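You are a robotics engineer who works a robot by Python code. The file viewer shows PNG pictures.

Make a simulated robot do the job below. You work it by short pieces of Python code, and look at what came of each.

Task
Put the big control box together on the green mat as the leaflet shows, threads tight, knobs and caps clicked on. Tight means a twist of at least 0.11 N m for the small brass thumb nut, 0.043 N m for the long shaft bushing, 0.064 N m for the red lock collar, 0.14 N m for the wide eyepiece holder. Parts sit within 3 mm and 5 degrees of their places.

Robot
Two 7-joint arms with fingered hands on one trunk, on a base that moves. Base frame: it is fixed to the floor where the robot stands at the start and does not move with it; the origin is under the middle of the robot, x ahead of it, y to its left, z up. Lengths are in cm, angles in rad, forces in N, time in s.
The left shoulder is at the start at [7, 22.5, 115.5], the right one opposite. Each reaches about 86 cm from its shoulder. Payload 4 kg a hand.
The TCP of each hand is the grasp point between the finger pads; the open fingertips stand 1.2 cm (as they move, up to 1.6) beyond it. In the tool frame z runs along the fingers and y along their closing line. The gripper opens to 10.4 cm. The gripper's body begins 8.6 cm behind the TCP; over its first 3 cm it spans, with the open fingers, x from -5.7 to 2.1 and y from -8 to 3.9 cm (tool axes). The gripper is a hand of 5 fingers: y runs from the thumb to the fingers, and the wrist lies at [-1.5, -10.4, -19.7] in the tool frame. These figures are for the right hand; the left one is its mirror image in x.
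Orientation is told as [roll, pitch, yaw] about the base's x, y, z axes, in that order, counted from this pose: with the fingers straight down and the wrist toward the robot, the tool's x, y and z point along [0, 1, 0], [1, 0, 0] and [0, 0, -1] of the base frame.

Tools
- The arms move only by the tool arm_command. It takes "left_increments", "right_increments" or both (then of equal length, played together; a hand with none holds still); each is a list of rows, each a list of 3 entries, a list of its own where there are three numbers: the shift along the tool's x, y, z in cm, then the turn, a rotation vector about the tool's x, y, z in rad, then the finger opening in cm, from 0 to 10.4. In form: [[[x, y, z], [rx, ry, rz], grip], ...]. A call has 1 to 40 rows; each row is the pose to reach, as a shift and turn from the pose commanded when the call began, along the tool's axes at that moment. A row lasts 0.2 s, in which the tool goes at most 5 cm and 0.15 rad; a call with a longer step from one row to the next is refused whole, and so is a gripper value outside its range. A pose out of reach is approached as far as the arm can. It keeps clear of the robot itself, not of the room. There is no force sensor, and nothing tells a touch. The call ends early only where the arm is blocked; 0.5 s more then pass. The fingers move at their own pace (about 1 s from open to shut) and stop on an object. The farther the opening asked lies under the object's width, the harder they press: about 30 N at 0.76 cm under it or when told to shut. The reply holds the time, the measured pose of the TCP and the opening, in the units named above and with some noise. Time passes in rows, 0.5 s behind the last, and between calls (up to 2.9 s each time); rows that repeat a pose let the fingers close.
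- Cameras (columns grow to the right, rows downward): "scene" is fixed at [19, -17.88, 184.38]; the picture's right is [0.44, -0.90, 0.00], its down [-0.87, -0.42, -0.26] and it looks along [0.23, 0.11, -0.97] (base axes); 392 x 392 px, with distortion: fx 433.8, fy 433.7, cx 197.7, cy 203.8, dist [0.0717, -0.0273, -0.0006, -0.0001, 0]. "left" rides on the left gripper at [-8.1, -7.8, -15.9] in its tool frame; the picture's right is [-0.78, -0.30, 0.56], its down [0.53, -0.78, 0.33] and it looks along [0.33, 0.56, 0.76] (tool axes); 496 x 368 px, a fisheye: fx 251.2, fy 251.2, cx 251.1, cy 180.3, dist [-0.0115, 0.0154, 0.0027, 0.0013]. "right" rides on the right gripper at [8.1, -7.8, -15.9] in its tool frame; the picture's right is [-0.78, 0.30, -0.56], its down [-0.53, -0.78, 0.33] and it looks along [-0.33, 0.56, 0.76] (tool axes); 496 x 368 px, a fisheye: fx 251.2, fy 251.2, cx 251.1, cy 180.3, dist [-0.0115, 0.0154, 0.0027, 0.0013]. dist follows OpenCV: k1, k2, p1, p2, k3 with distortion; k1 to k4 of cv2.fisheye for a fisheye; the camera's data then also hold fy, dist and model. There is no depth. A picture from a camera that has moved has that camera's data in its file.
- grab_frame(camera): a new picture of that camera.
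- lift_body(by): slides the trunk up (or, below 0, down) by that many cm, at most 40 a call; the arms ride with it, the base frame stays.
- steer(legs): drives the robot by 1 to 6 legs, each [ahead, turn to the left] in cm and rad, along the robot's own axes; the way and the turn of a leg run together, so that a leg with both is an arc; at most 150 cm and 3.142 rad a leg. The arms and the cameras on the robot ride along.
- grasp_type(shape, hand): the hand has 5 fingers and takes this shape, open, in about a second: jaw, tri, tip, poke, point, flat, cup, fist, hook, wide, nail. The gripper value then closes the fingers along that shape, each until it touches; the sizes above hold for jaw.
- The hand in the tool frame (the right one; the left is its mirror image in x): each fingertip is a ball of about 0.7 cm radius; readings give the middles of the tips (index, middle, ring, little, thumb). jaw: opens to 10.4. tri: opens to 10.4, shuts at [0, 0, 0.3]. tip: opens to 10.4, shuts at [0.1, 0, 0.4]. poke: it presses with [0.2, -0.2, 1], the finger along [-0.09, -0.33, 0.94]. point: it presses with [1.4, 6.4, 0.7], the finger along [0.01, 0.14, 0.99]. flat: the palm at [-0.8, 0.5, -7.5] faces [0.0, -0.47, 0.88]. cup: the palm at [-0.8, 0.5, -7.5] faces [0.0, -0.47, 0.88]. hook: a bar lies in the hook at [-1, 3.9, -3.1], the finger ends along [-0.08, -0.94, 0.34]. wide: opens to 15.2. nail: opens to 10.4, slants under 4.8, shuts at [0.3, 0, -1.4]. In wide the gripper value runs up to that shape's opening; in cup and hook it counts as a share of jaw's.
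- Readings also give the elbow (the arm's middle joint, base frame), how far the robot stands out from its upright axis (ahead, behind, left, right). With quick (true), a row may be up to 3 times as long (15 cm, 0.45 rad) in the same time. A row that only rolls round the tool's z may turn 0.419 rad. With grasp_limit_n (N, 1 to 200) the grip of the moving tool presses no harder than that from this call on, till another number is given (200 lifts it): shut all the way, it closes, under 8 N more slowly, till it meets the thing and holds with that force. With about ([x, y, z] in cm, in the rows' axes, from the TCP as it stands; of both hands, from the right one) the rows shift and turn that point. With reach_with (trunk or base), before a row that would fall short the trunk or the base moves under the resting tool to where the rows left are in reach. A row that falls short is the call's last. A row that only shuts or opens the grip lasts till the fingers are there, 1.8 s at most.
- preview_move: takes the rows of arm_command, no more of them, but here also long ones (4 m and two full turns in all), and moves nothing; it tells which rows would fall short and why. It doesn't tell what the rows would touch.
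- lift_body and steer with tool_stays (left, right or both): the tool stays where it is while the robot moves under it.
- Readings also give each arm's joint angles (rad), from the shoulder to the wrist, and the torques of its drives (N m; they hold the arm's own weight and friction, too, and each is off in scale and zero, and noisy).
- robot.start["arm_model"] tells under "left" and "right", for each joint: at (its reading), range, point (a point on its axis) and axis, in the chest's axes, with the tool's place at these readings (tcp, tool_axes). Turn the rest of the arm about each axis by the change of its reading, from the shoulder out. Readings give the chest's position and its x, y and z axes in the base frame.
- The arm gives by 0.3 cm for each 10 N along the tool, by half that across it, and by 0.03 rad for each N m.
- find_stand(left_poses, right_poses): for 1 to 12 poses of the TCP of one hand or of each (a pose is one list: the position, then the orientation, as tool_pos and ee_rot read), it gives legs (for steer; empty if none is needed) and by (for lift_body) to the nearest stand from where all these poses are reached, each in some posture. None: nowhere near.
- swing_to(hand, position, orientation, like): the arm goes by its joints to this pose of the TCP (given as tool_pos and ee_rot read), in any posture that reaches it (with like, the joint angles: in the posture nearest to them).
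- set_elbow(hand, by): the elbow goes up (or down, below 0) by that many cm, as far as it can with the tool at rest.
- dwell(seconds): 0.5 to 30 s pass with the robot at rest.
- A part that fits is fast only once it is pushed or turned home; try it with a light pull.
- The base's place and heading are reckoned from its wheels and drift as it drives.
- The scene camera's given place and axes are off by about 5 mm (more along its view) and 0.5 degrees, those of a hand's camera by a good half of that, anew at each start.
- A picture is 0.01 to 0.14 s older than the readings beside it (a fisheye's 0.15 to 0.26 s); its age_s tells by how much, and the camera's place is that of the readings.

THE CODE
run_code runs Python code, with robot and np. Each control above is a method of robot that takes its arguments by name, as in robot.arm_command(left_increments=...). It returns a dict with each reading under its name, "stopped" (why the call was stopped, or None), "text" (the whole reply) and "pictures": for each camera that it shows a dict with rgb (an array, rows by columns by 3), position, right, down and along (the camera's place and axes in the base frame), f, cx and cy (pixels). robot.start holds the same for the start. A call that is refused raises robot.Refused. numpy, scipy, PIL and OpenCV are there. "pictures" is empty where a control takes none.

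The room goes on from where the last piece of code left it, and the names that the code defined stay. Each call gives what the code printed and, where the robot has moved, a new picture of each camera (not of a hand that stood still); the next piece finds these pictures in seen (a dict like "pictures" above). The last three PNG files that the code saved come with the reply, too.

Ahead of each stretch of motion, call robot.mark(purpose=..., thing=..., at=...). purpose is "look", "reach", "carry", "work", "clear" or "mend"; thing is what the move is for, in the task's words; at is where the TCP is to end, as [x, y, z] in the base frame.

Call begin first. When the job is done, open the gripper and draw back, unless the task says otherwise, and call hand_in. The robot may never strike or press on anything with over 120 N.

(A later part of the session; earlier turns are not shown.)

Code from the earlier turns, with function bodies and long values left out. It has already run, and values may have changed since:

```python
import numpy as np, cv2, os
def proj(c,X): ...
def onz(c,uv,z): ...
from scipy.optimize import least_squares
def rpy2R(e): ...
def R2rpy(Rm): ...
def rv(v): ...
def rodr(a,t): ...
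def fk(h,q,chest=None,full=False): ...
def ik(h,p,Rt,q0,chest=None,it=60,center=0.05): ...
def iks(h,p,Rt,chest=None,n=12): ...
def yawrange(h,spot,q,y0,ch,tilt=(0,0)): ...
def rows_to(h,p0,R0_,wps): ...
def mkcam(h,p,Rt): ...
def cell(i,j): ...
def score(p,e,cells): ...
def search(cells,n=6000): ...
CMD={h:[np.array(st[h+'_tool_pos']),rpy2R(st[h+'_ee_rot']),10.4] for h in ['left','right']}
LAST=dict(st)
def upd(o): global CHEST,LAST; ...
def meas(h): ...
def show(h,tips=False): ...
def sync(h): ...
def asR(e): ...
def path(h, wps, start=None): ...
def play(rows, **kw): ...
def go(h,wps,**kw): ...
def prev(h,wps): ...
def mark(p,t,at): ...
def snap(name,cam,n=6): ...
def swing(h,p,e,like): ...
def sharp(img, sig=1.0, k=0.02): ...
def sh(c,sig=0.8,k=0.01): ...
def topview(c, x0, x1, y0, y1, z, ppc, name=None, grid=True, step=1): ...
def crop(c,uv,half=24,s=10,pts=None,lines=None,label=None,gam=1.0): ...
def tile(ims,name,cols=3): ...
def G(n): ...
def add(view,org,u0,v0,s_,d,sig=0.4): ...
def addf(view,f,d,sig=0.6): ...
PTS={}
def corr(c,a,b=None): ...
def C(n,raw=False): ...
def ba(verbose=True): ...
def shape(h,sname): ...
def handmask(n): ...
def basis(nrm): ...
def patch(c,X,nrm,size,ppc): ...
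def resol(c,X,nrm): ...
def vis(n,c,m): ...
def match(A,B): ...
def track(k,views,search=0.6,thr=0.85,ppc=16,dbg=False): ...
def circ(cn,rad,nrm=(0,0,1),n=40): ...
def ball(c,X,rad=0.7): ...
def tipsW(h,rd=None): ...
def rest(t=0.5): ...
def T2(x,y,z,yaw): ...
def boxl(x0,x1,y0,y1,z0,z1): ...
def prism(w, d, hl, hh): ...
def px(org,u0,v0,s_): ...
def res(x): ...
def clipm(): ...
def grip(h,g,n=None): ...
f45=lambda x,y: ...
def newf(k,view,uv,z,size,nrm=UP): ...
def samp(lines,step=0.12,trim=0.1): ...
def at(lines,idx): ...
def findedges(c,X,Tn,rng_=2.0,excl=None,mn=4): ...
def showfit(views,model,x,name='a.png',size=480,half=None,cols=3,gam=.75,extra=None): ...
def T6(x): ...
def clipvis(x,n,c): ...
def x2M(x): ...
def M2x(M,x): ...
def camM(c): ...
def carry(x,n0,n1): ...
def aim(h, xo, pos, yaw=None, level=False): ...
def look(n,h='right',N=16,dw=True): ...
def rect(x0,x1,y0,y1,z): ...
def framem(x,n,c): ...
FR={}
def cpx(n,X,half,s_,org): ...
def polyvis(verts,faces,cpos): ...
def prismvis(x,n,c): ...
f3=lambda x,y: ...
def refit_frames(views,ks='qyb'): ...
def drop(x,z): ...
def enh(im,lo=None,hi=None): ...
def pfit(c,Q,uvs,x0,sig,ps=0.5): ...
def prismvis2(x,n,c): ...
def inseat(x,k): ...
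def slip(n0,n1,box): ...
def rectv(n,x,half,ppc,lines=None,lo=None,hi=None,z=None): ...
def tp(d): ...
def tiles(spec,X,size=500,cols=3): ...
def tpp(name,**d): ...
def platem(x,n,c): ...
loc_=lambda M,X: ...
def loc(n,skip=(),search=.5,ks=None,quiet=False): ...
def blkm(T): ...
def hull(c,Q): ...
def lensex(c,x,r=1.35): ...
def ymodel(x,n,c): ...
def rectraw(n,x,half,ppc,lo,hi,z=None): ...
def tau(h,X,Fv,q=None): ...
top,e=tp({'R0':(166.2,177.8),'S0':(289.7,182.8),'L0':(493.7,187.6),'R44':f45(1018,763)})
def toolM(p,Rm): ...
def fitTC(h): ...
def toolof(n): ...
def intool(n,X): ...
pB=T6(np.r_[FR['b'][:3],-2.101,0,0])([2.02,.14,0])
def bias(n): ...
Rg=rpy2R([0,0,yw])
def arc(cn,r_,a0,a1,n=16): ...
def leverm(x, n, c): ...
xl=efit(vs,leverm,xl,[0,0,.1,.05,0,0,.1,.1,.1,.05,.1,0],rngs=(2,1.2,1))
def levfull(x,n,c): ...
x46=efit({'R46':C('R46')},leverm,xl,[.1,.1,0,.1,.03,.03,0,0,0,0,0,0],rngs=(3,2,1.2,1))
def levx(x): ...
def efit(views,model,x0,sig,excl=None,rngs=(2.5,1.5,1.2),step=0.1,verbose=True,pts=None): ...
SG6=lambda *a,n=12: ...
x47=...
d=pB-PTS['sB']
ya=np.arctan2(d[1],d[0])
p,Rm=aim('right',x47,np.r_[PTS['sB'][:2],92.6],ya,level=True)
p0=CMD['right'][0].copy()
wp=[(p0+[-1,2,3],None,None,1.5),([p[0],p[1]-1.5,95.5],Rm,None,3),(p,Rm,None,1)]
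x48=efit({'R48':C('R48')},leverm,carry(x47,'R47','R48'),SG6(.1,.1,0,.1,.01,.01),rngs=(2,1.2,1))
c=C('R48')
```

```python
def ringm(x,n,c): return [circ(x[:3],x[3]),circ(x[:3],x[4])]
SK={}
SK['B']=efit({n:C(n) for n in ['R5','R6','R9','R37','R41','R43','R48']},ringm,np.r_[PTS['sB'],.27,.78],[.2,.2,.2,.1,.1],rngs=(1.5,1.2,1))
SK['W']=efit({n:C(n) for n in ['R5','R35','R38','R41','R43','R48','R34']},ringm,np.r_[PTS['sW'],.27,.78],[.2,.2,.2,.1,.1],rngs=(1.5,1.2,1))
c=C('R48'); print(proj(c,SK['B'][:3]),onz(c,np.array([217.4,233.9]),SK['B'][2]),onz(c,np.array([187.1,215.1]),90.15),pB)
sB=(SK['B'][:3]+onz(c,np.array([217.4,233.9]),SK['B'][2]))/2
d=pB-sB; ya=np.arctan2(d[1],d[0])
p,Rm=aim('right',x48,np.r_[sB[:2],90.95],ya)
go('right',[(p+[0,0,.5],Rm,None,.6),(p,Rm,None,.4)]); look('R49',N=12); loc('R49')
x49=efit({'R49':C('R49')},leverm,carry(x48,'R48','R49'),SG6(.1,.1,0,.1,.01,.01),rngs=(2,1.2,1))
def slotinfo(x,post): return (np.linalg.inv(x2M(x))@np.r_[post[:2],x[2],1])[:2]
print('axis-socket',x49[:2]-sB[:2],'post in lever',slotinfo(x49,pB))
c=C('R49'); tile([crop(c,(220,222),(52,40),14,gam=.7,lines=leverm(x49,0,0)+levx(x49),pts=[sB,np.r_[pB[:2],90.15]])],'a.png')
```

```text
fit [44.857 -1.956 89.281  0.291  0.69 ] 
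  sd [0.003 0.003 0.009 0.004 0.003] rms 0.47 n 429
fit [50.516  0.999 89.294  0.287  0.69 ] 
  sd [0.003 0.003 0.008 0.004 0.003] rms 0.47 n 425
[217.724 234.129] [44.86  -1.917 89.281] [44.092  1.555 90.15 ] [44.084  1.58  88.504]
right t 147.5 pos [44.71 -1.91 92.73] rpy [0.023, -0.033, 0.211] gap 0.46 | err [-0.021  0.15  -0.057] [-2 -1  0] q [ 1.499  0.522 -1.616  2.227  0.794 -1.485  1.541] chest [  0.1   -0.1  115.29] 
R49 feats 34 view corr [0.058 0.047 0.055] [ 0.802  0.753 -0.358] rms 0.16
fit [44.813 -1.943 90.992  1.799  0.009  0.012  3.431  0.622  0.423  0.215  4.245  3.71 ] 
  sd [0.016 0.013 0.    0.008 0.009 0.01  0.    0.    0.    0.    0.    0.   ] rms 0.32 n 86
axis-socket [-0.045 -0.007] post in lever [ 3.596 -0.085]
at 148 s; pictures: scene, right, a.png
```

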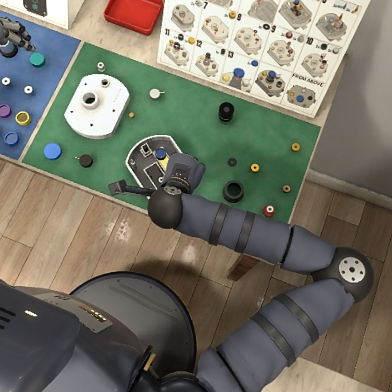

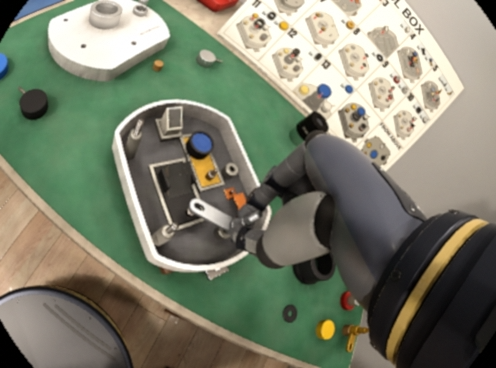

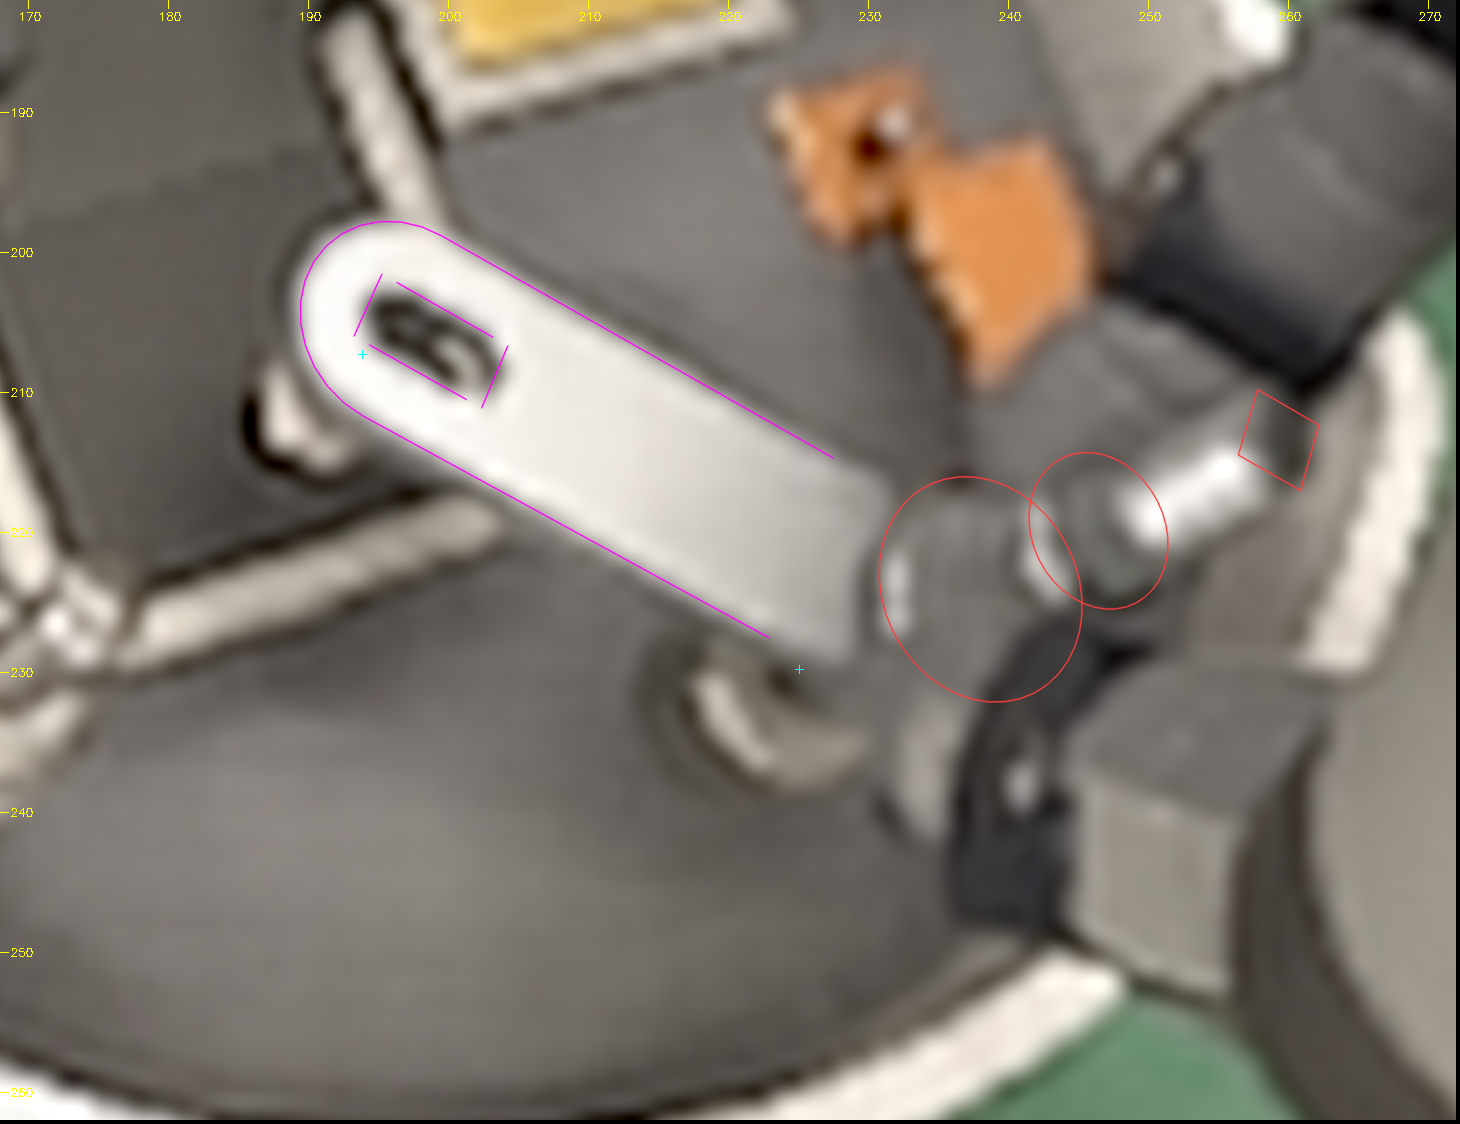

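```python
tq0=np.array(LAST['right_joint torques'])
p,Rm=aim('right',x49,np.r_[sB[:2],90.85],ya)
go('right',[(p,Rm,None,.15),(p-[0,0,.5],None,None,.17)]); look('R50',N=12); loc('R50'); print(np.array(LAST['right_joint torques'])-tq0)
xr=carry(x49,'R49','R50'); print(xr[:6])
x50=efit({'R50':C('R50')},leverm,xr,SG6(.1,.1,0,.1,.02,.02),rngs=(2,1.2,1))
print('axis-socket',x50[:2]-sB[:2],'post in lever',slotinfo(x50,pB))
c=C('R50'); tile([crop(c,(225,218),(45,30),16,gam=.7,lines=leverm(xr,0,0)+levx(xr),pts=[sB,np.r_[pB[:2],90.15]])],'a.png')
```

```text
right t 149.0 pos [44.81 -2.02 92.18] rpy [0.023, -0.033, 0.203] gap 0.46 | err [0.035 0.032 0.035] [-2 -1  3] q [ 1.485  0.518 -1.625  2.22   0.777 -1.485  1.552] chest [  0.1   -0.1  115.29] 
R50 feats 35 view corr [-0.05   0.118 -0.084] [0.09  1.36  0.305] rms 0.17
[ 0.01  0.69  0.01  0.21 -0.06 -0.01  0.  ]
[44.926 -1.943 90.363  1.79   0.009  0.012]
fit [44.924 -1.915 90.363  1.766  0.009  0.015  3.431  0.622  0.423  0.215  4.245  3.71 ] 
  sd [0.016 0.017 0.    0.011 0.014 0.019 0.    0.    0.    0.    0.    0.   ] rms 0.34 n 84
axis-socket [0.065 0.022] post in lever [3.591 0.145]
at 150 s; pictures: scene, right, a.png
```

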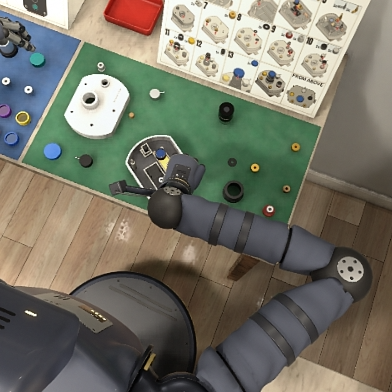

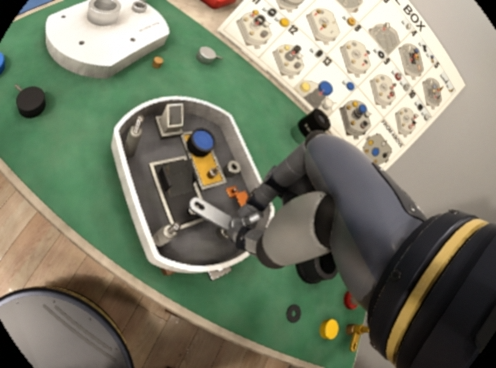

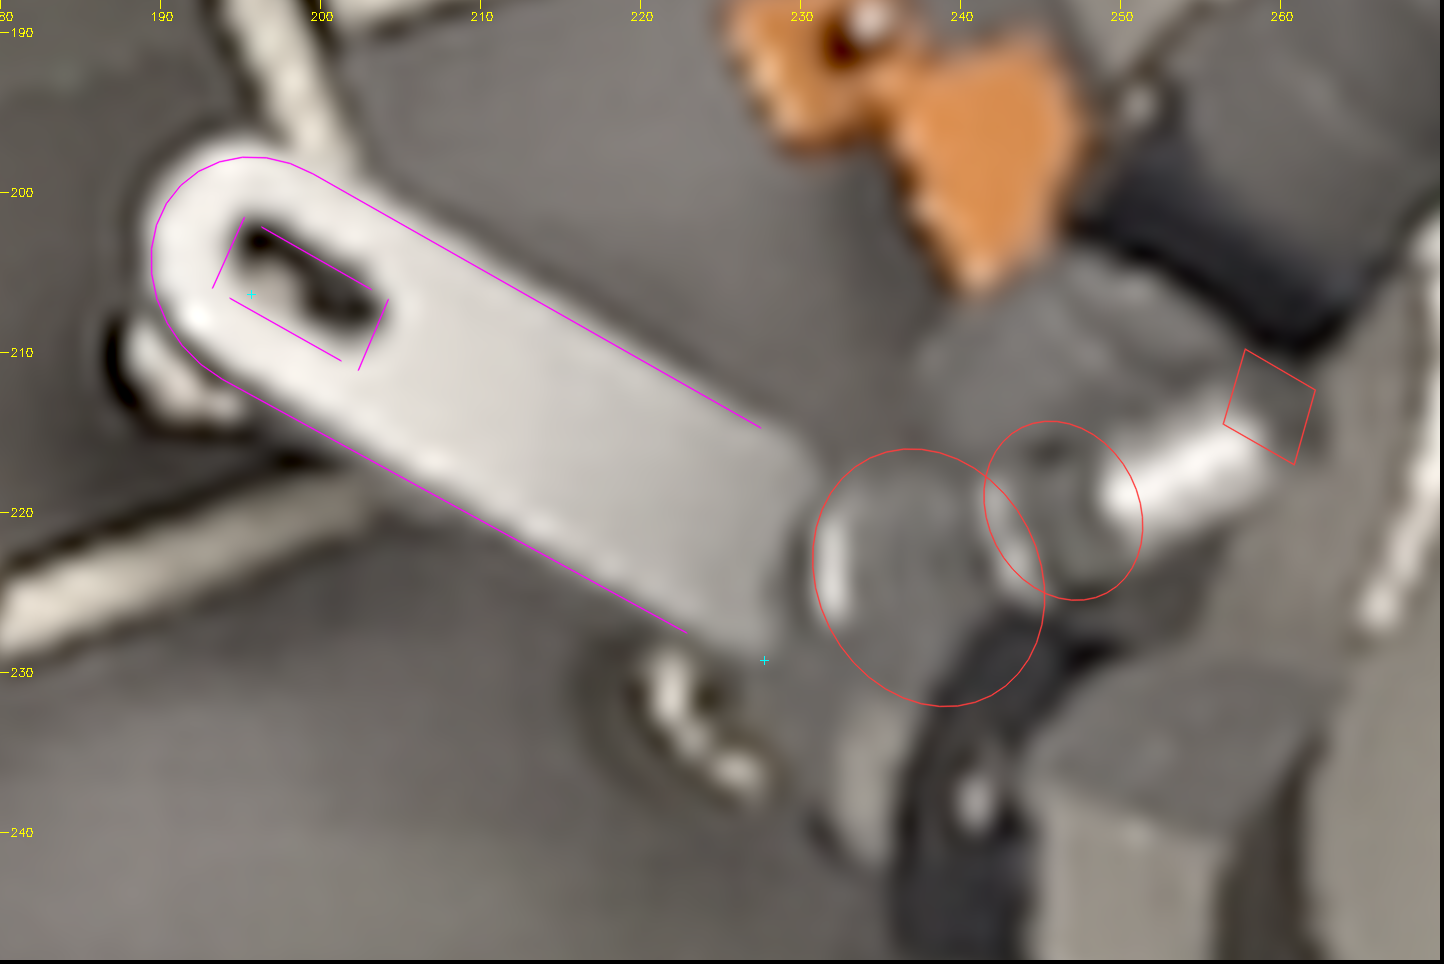

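```python
p,Rm=aim('right',x50,np.r_[sB[:2],90.36],ya)
go('right',[(p,Rm,None,.1),(p-[0,0,.45],None,None,.15)]); look('R51',N=12); loc('R51'); print(np.array(LAST['right_joint torques'])-tq0)
xr=carry(x50,'R50','R51'); print(xr[:6])
x51=efit({'R51':C('R51')},leverm,xr,SG6(.1,.1,0,.1,.02,.02),rngs=(2,1.2,1))
print('axis-socket',x51[:2]-sB[:2],'post in lever',slotinfo(x51,pB))
c=C('R51'); tile([crop(c,(225,218),(45,30),16,gam=.7,lines=leverm(xr,0,0)+levx(xr),pts=[sB,np.r_[pB[:2],90.15]])],'a.png')
```

```text
right t 150.5 pos [44.86 -2.12 91.7 ] rpy [0.024, -0.032, 0.219] gap 0.46 | err [ 0.147 -0.043  0.008] [-1  0 -2] q [ 1.477  0.525 -1.632  2.222  0.763 -1.468  1.538] chest [  0.1   -0.1  115.29] 
R51 feats 34 view corr [0.052 0.066 0.062] [ 0.843  0.576 -0.379] rms 0.11
[-0.26  0.22 -0.14  0.    0.1  -0.08 -0.04]
[44.839 -1.923 89.944  1.784  0.009  0.015]
fit [44.871 -1.904 89.944  1.774 -0.004  0.014  3.431  0.622  0.423  0.215  4.245  3.71 ] 
  sd [0.016 0.017 0.    0.011 0.014 0.019 0.    0.    0.    0.    0.    0.   ] rms 0.35 n 86
axis-socket [0.012 0.032] post in lever [3.571 0.067]
at 151 s; pictures: scene, right, a.png
```

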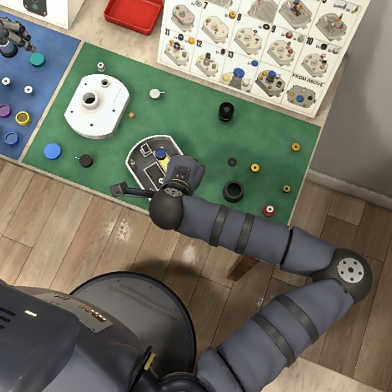

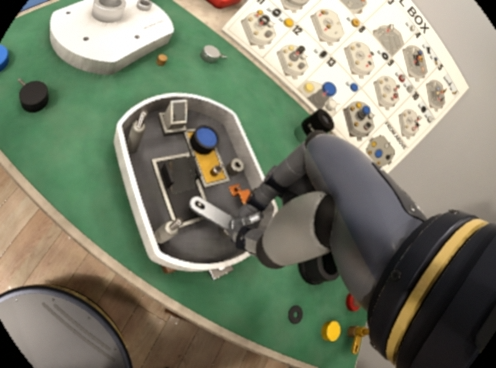

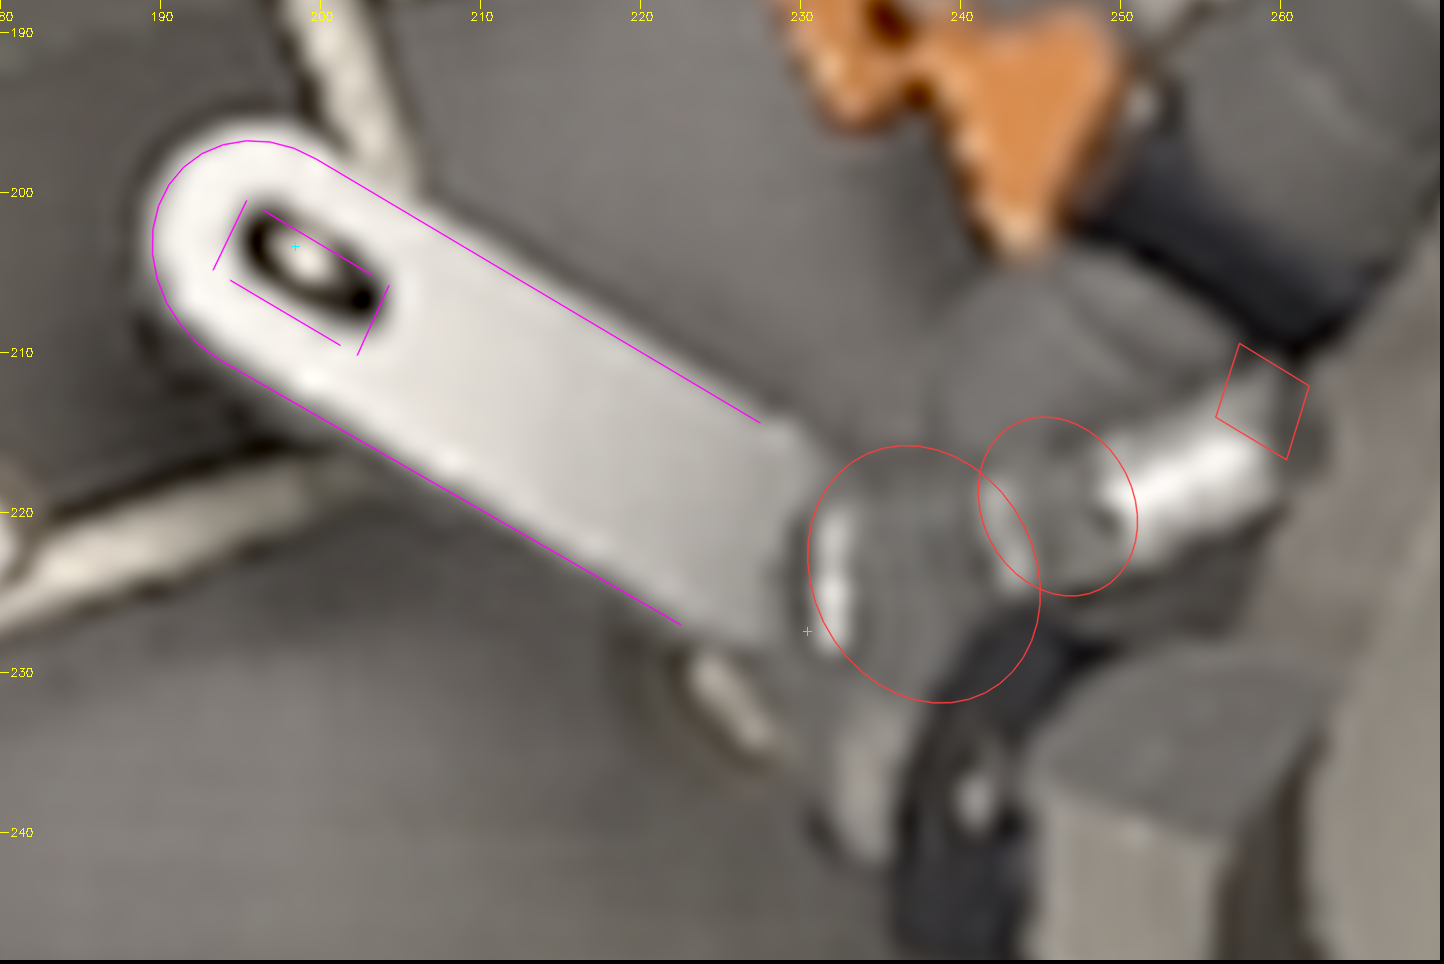

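```python
go('right',[(CMD['right'][0]-[0,0,.55],None,None,.15)]); look('R52',N=12); loc('R52'); print(np.array(LAST['right_joint torques'])-tq0)
xr=carry(x51,'R51','R52'); print(xr[:6])
x52=efit({'R52':C('R52')},leverm,xr,SG6(.03,.03,0.3,.1,.02,.05),rngs=(2,1.2,1))
c=C('R52'); tile([crop(c,(225,218),(45,30),16,gam=.7,lines=leverm(xr,0,0)+levx(xr),pts=[sB,np.r_[pB[:2],90.15]])],'a.png')
```

```text
right t 152.1 pos [44.83 -1.88 91.36] rpy [0.025, -0.036, 0.219] gap 0.38 | err [0.117 0.197 0.218] [ 1 -3 -2] q [ 1.466  0.524 -1.637  2.218  0.749 -1.464  1.539] chest [  0.04   0.01 115.38] 
R52 feats 34 view corr [ 0.019  0.081 -0.008] [0.21  0.637 1.72 ] rms 0.12
[-2.16  0.39 -2.42  0.05  0.61  0.03 -0.01]
[44.905 -1.83  89.56   1.773 -0.006  0.013]
fit [44.903 -1.86  89.615  1.818 -0.004 -0.039  3.431  0.622  0.423  0.215  4.245  3.71 ] 
  sd [0.029 0.023 0.063 0.014 0.014 0.026 0.    0.    0.    0.    0.    0.   ] rms 0.38 n 86
at 153 s; pictures: scene, right, a.png
```

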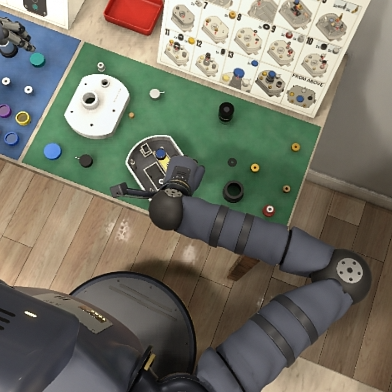

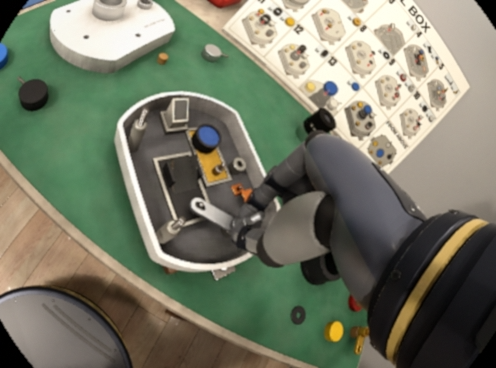

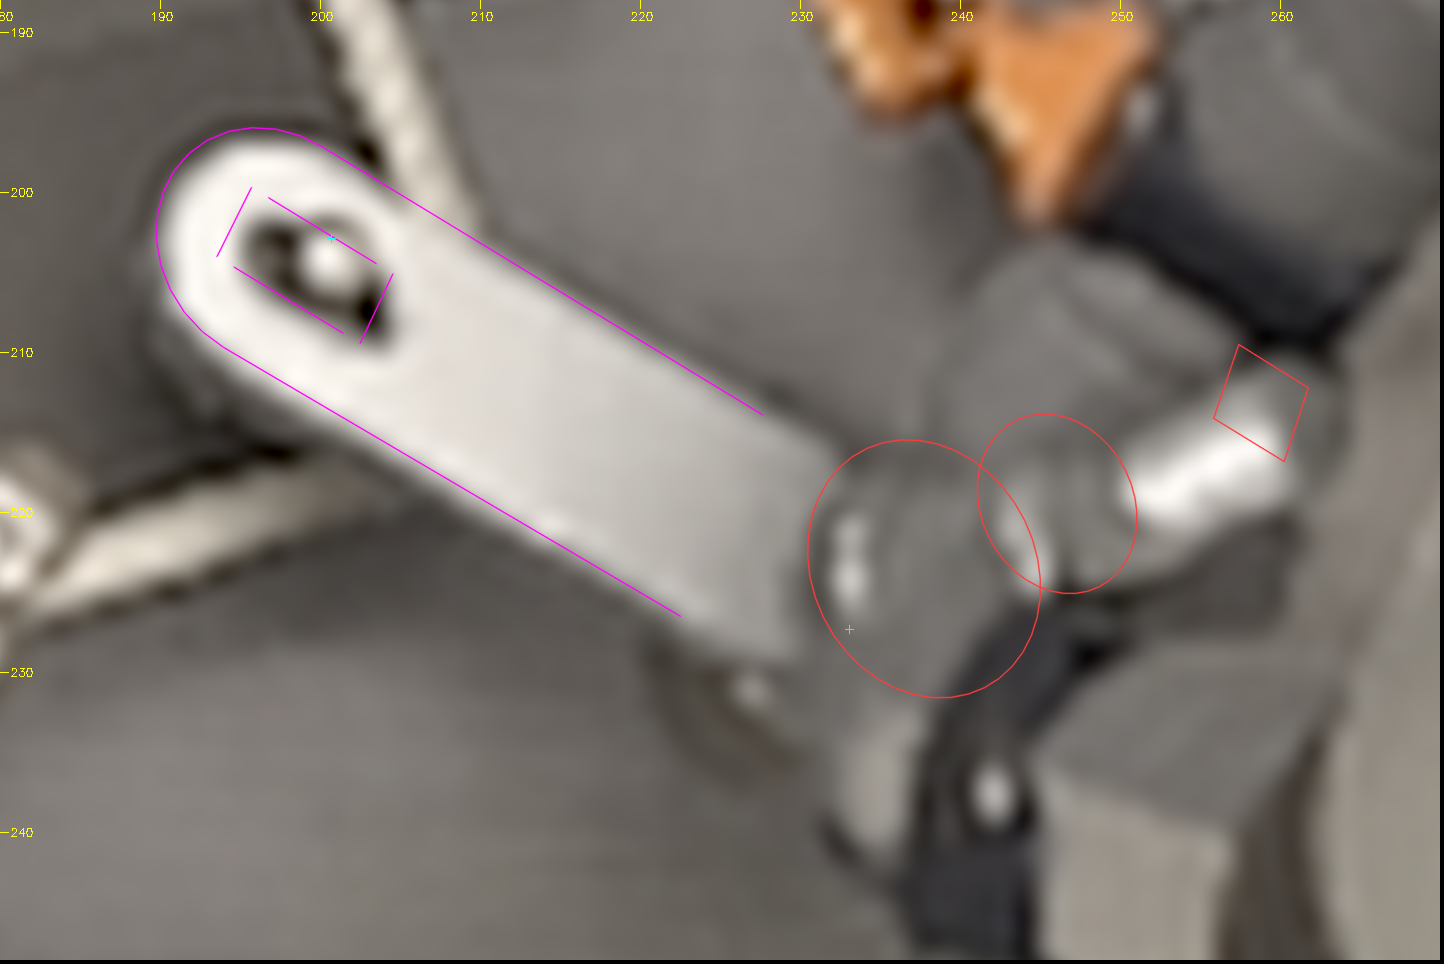

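```python
p=CMD['right'][0].copy()
mark('clear','silver lever',p+[0,0,5])
go('right',[(p+[0,0,.15],None,2.2),(p+[0,0,.15],None,2.2),(p+[0,0,1.5],None,2.2,.7),(p+[0,0,5.2],(0,0,.3),2.2,1.6)]); look('R53',N=16); loc('R53')
xs=np.r_[sB[:2],89.6,ya,0,0,xl[6:]]
xs=efit({'R53':C('R53')},leverm,xs,SG6(.03,.03,0.3,.1,.02,.03),rngs=(2,1.2,1))
c=C('R53'); tile([crop(c,proj(c,T6(xs)([1.3,0,1])),(40,26),16,gam=.7,lines=leverm(xs,0,0)+levx(xs))],'a.png')
tile([crop(C(n),proj(C(n),[44.3,-25.6,88]),hf,250/hf,label=n) for n,hf in [('R44',32),('R45',38),('R47',36),('R48',18),('R50',18),('R53',18)]],'b.png')
```

```text
right t 154.4 pos [44.68 -2.02 96.33] rpy [0.002, 0.002, 0.301] gap 2.16 | err [-0.033  0.057 -0.012] [1 3 1] q [ 1.564  0.538 -1.548  2.211  0.942 -1.464  1.401] chest [ -0.01   0.02 115.69] 
R53 feats 29 view corr [-0.008  0.059 -0.035] [1.677 2.512 0.213] rms 0.1
fit [44.862 -1.89  89.66   1.789 -0.003  0.014  3.431  0.622  0.423  0.215  4.245  3.71 ] 
  sd [0.028 0.016 0.082 0.013 0.017 0.027 0.    0.    0.    0.    0.    0.   ] rms 0.42 n 85
at 155 s; pictures: scene, right, a.png, b.png
```

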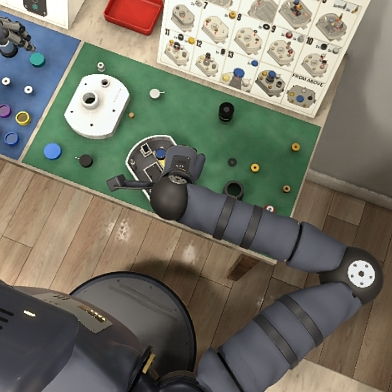

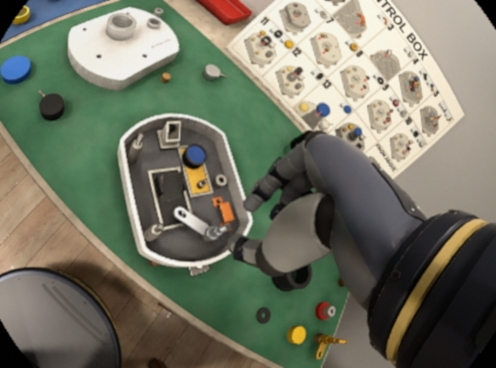

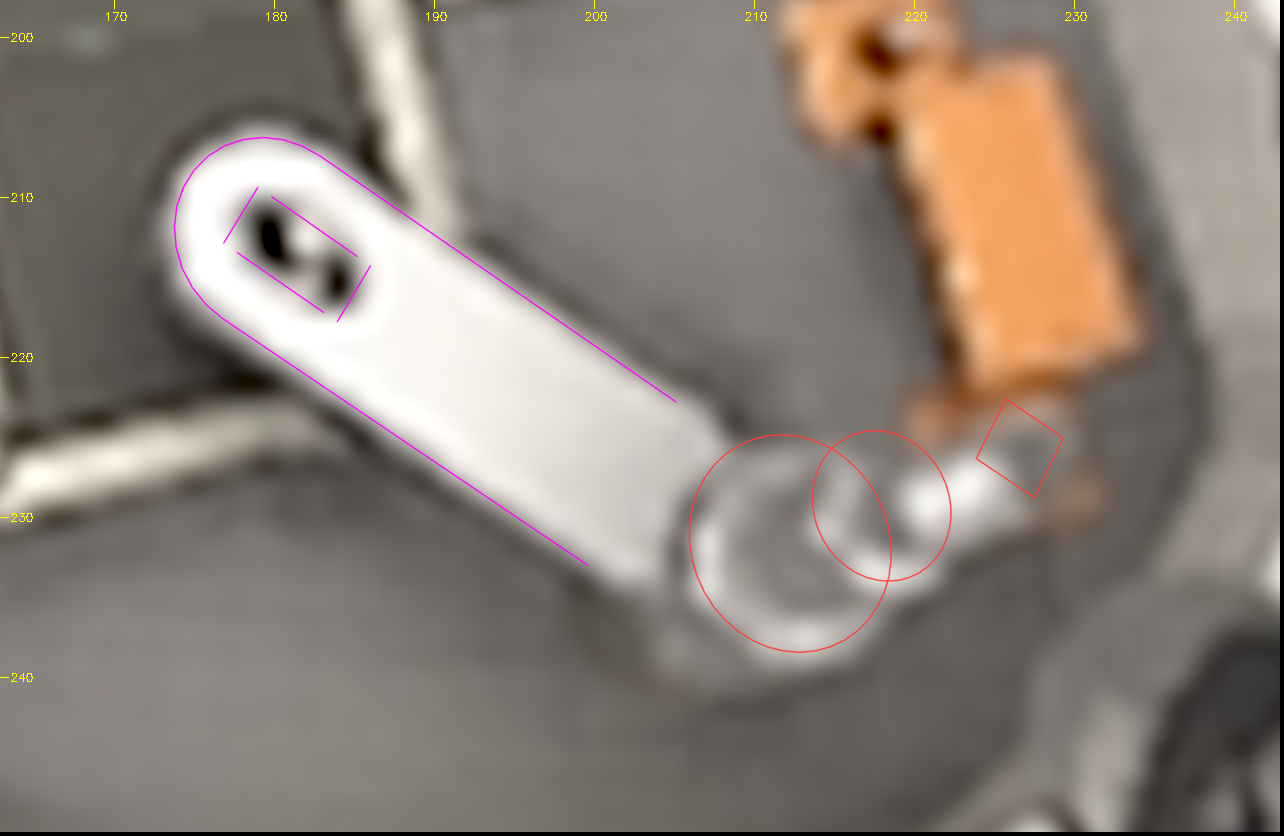

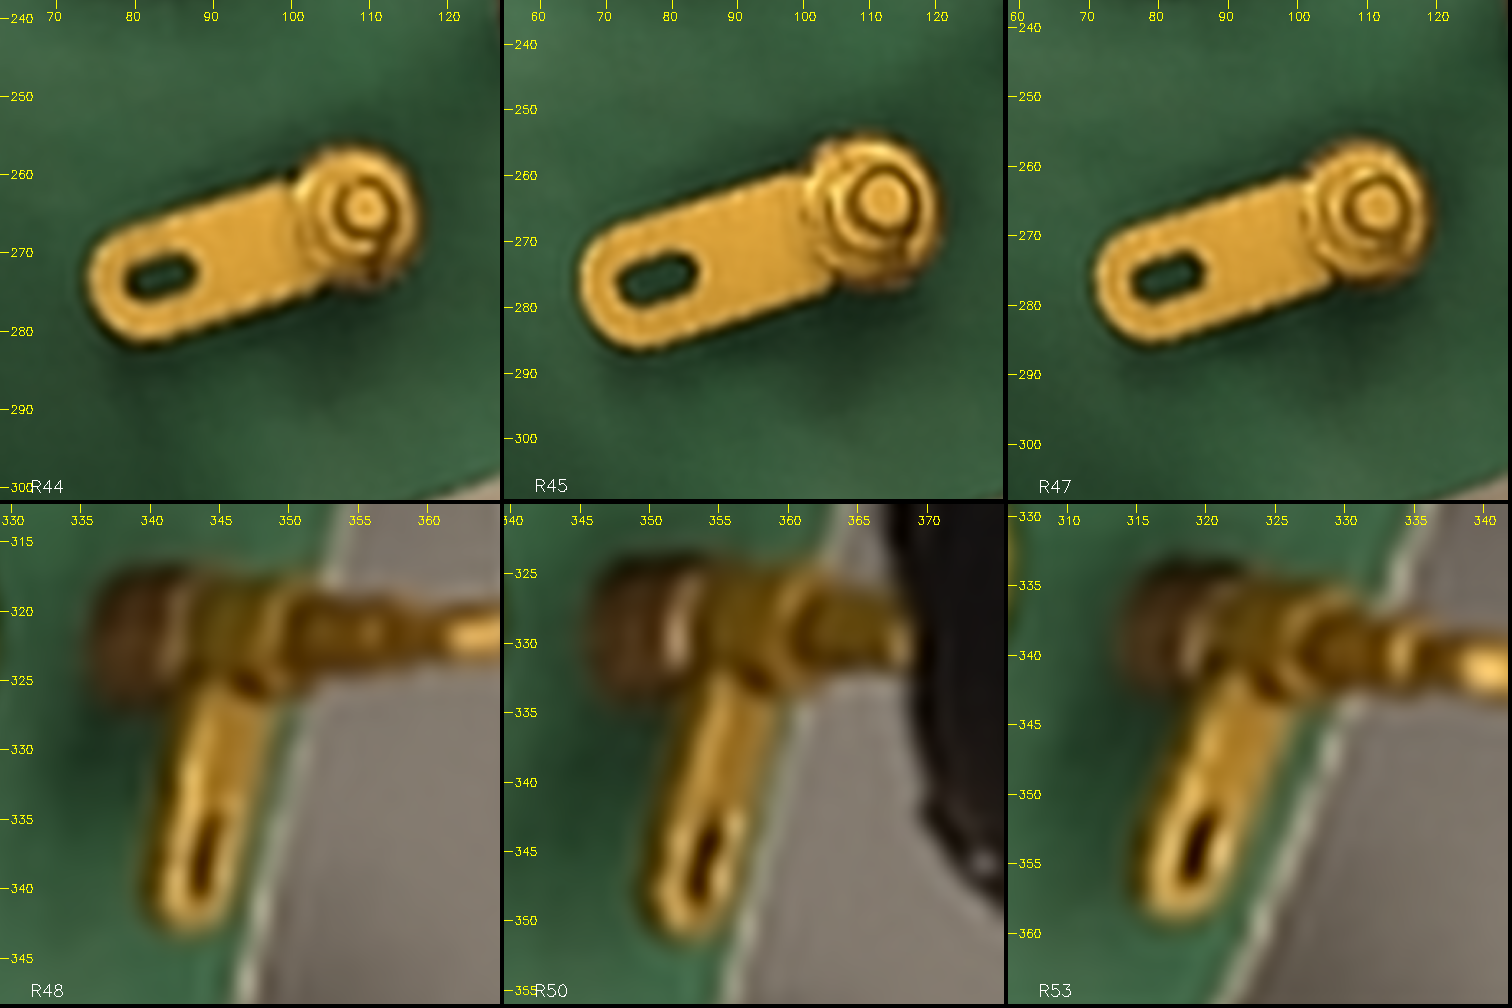

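```python
def lev2(x,n,c):
    T=T6(x); L=leverm(x,n,c)
    if n in('R44','R45','R47'): L=L+[T(arc((0,0,.65),x[12],1.,5.28,30))]
    return L
a0=onz(C('R45'),np.array([110.3,265.2]),88.4); s0=onz(C('R45'),np.array([77.7,275.7]),87.75); d=s0-a0
xw=np.r_[a0[:2],87.75,np.arctan2(d[1],d[0]),0,0,np.linalg.norm(d[:2]),.62,.42,.21,np.linalg.norm(d[:2])+.81,3.71,.68]
vs={n:C(n) for n in ['R44','R45','R47','R48','R53']}
xw=efit(vs,lev2,xw,[.1,.1,.1,.05,0,0,.1,.05,.05,.03,.1,0,.05],rngs=(1.5,1.2,1))
showfit(vs,lev2,xw,size=420,extra=levx(xw))
yw=xw[3]-np.pi/2; yw=(yw+np.pi)%(2*np.pi)-np.pi; print(yw)
Rg=rpy2R([0,0,yw]); pg=np.r_[xw[:2],89.5]-0.03*Rg[:,0]
wp=[(pg+[0,3,7],(0,0,yw-.15),2.2),(pg+[0,0,4],Rg,2.2,2),(pg,Rg,2.2,1)]
prev('right',wp+[(pg+[0,0,7],None,None),((50.5,1,97),(0,0,1.04),None),((50.5,1,91.3),(0,0,1.04),None)])
```

```text
fit [ 45.566 -25.459  87.718  -3.051   0.      0.      2.375   0.615   0.416   0.224   3.198   3.71    0.68 ] 
  sd [0.009 0.005 0.009 0.003 0.    0.    0.014 0.003 0.01  0.007 0.011 0.    0.006] rms 0.38 n 382
1.661817859344433
preview right every row is in reach
at 155 s; pictures: scene, a.png
```

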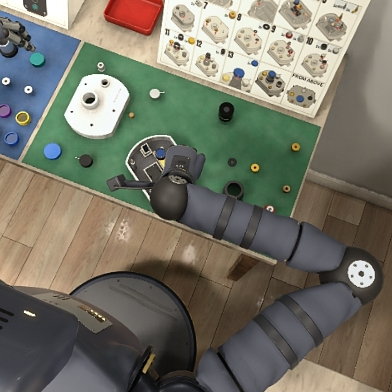

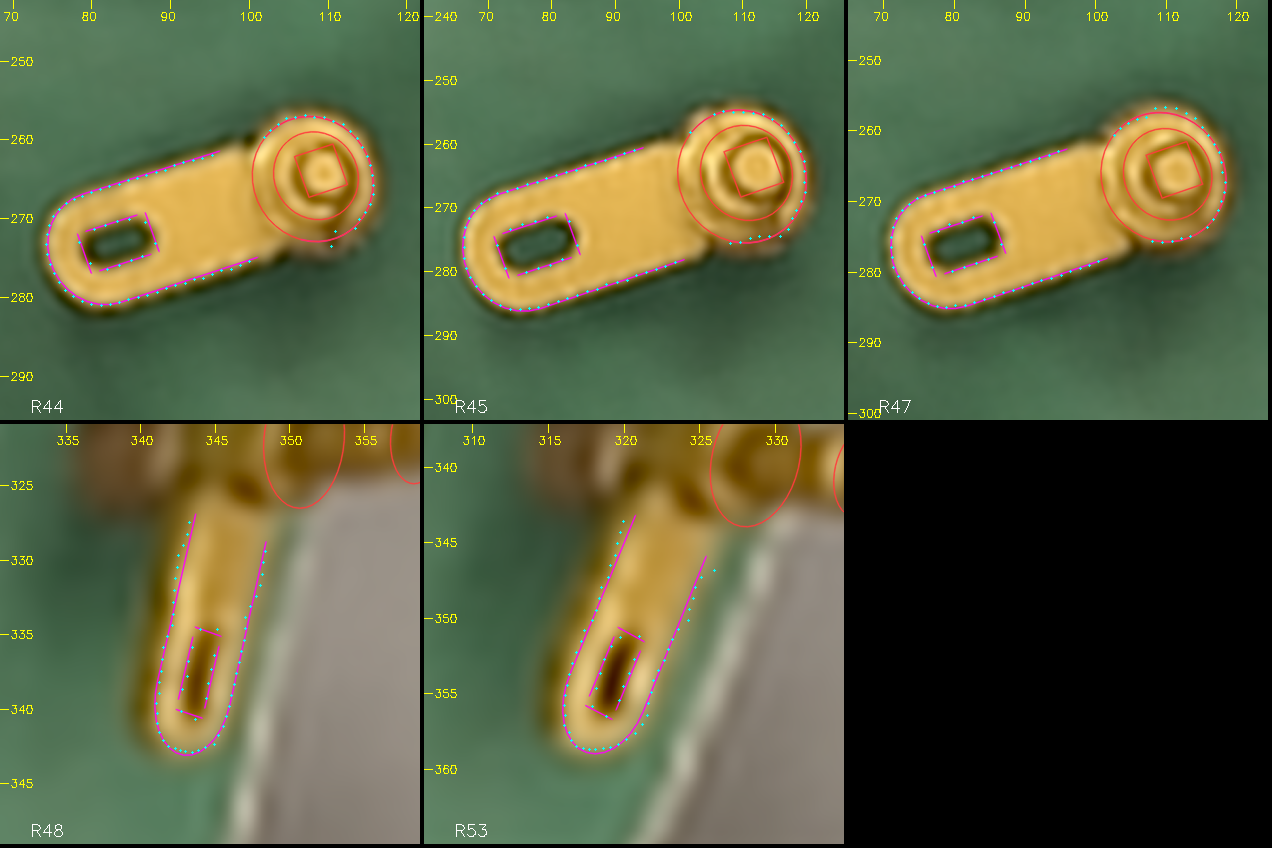

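```python
mark('reach','brass lever',pg)
go('right',wp); look('R54',N=16); loc('R54')
vs={n:C(n) for n in ['R44','R45','R47','R48','R53','R54']}
xw=efit(vs,lev2,xw,[.1,.1,.1,.05,0,0,.1,.05,.05,.03,.1,0,.05],rngs=(1.5,1.2,1))
x54=efit({'R54':C('R54')},leverm,xw[:12],SG6(.1,.1,0,.01),rngs=(1.5,1.2,1))
print('axis in tool',intool('R54',np.r_[xw[:2],89.15]),intool('R54',np.r_[x54[:2],89.15]))
c=C('R54'); tile([crop(c,(232,222),(40,28),16,gam=.7,lines=leverm(x54,0,0)+levx(x54))],'a.png')
```

```text
right t 158.6 pos [ 45.66 -25.39  89.54] rpy [-0.001, -0.003, 1.659] gap 2.16 | err [0.064 0.067 0.04 ] [ 3 -1 -3] q [ 1.333  1.159 -1.466  1.775  2.051 -1.185 -1.19 ] chest [  0.09  -0.07 115.6 ] 
R54 feats 5 view corr [-0.021  0.035 -0.023] [-1.02   2.268 -0.621] rms 0.1
fit [ 45.565 -25.459  87.735  -3.052   0.      0.      2.371   0.611   0.416   0.225   3.193   3.71    0.679] 
  sd [0.009 0.005 0.008 0.003 0.    0.    0.013 0.003 0.009 0.006 0.011 0.    0.006] rms 0.41 n 435
fit [ 45.577 -25.443  87.735  -3.054   0.      0.      2.371   0.611   0.416   0.225   3.193   3.71 ] 
  sd [0.011 0.017 0.    0.008 0.    0.    0.    0.    0.    0.    0.    0.   ] rms 0.32 n 61
axis in tool [0.122 0.144 0.252] [0.108 0.16  0.252]
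at 159 s; pictures: scene, right, a.png
```

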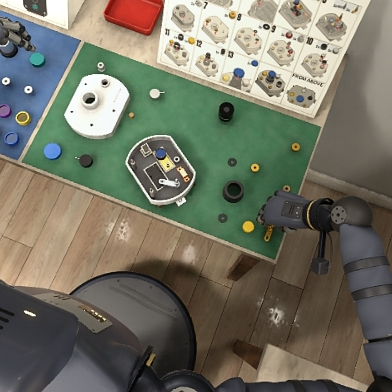

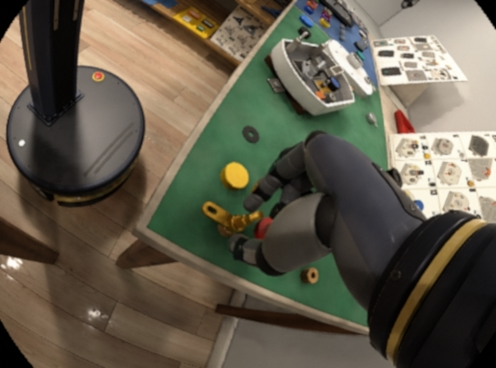

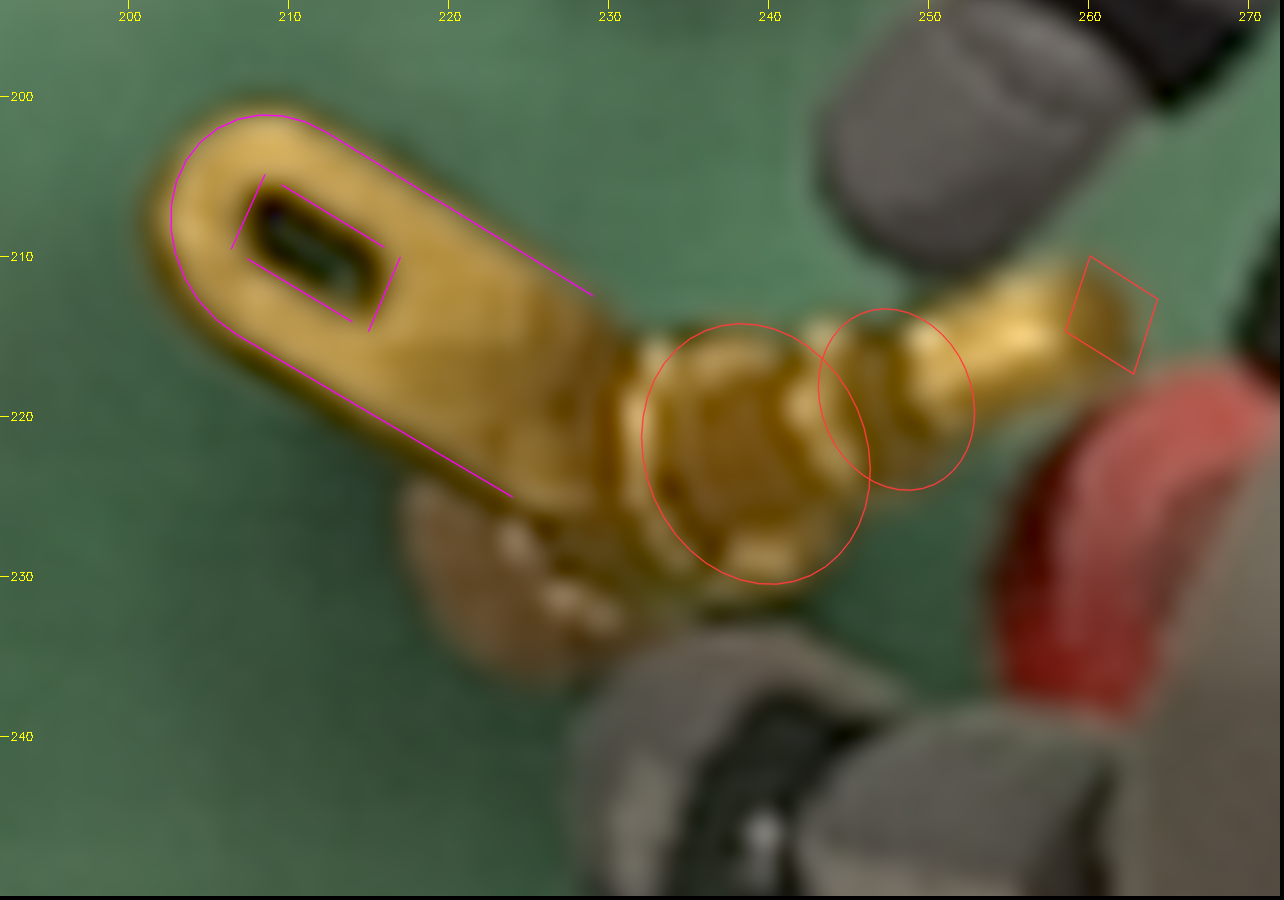

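```python
go('right',[(CMD['right'][0]+.1*Rg[:,0]+.12*Rg[:,1]+[0,0,.05],None,None)]); grip('right',0,8); look('R55',N=12); loc('R55')
x55=efit({'R55':C('R55')},leverm,x54,SG6(.1,.1,0,.1,.02,.02),rngs=(3,2,1.2,1))
mark('carry','brass lever',np.r_[SK['W'][:2],91.4]); p0=CMD['right'][0].copy()
pW=T6(np.r_[FR['y'][:3],-2.101,0,0])([1.9,.04,0]); sW=SK['W'][:3].copy(); d=pW-sW; yb=np.arctan2(d[1],d[0]); print(yb)
p,Rm=aim('right',x55,np.r_[sW[:2],92.6],yb)
wp=[(p0+[0,0,2.4],None,None,.6),(p0+[1,3,7],None,None,1.8),([p[0]+1,p[1]-1.5,97.3],Rm,None,3),([p[0],p[1],96],Rm,None,1.3),(p,Rm,None,1)]
if prev('right',wp): go('right',wp)
look('R56',N=16); loc('R56')
x56=efit({'R56':C('R56')},leverm,carry(x55,'R55','R56'),SG6(.1,.1,0,.1,.02,.02),rngs=(3,2,1.2,1))
tile([crop(C(n),(228,220),(42,26),16,gam=.7,lines=leverm(x,0,0)+levx(x),pts=[sW,np.r_[pW[:2],90.15]]) for n,x in [('R55',x55),('R56',x56)]],'a.png',1)
```

```text
right t 159.5 pos [ 45.59 -25.37  89.6 ] rpy [0.0, 0.0, 1.659] gap 2.16 | err [ 0.105 -0.024  0.05 ] [ 0  0 -3] q [ 1.335  1.159 -1.466  1.778  2.051 -1.185 -1.187] chest [  0.08  -0.07 115.6 ] 
right t 161.0 pos [ 45.57 -25.36  89.57] rpy [0.0, -0.003, 1.662] gap 0.61 | err [ 0.085 -0.014  0.02 ] [3 0 0] q [ 1.333  1.159 -1.466  1.78   2.051 -1.185 -1.187] chest [  0.08  -0.06 115.6 ] 
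   tips [[0.22, 0.8, 0.35], [-0.9, -0.35, -5.17], [-2.47, -0.74, -6.07], [-3.58, -0.71, -6.62], [-0.04, -1.07, 0.16]]
R55 feats 6 view corr [-0.012  0.024 -0.03 ] [-0.858  1.667  1.456] rms 0.31
fit [ 45.544 -25.38   87.735  -2.971   0.013   0.006   2.371   0.611   0.416   0.225   3.193   3.71 ] 
  sd [0.02  0.024 0.    0.014 0.016 0.019 0.    0.    0.    0.    0.    0.   ] rms 0.3 n 63
2.6173297535018696
preview right every row is in reach
right t 166.1 pos [50.43  1.19 94.39] rpy [-0.003, 0.002, 0.966] gap 0.62 | err [-0.061  0.127 -0.025] [-3 -1 -1] q [ 1.607  0.543 -1.663  1.871  1.304 -0.899  0.466] chest [  0.06  -0.04 115.61] 
R56 feats 7 view corr [0.017 0.011 0.042] [ 0.818  0.167 -0.736] rms 0.09
fit [50.339  1.025 92.526  2.597  0.032  0.012  2.371  0.611  0.416  0.225  3.193  3.71 ] 
  sd [0.022 0.027 0.    0.016 0.016 0.019 0.    0.    0.    0.    0.    0.   ] rms 0.46 n 63
at 167 s; pictures: scene, right, a.png
```

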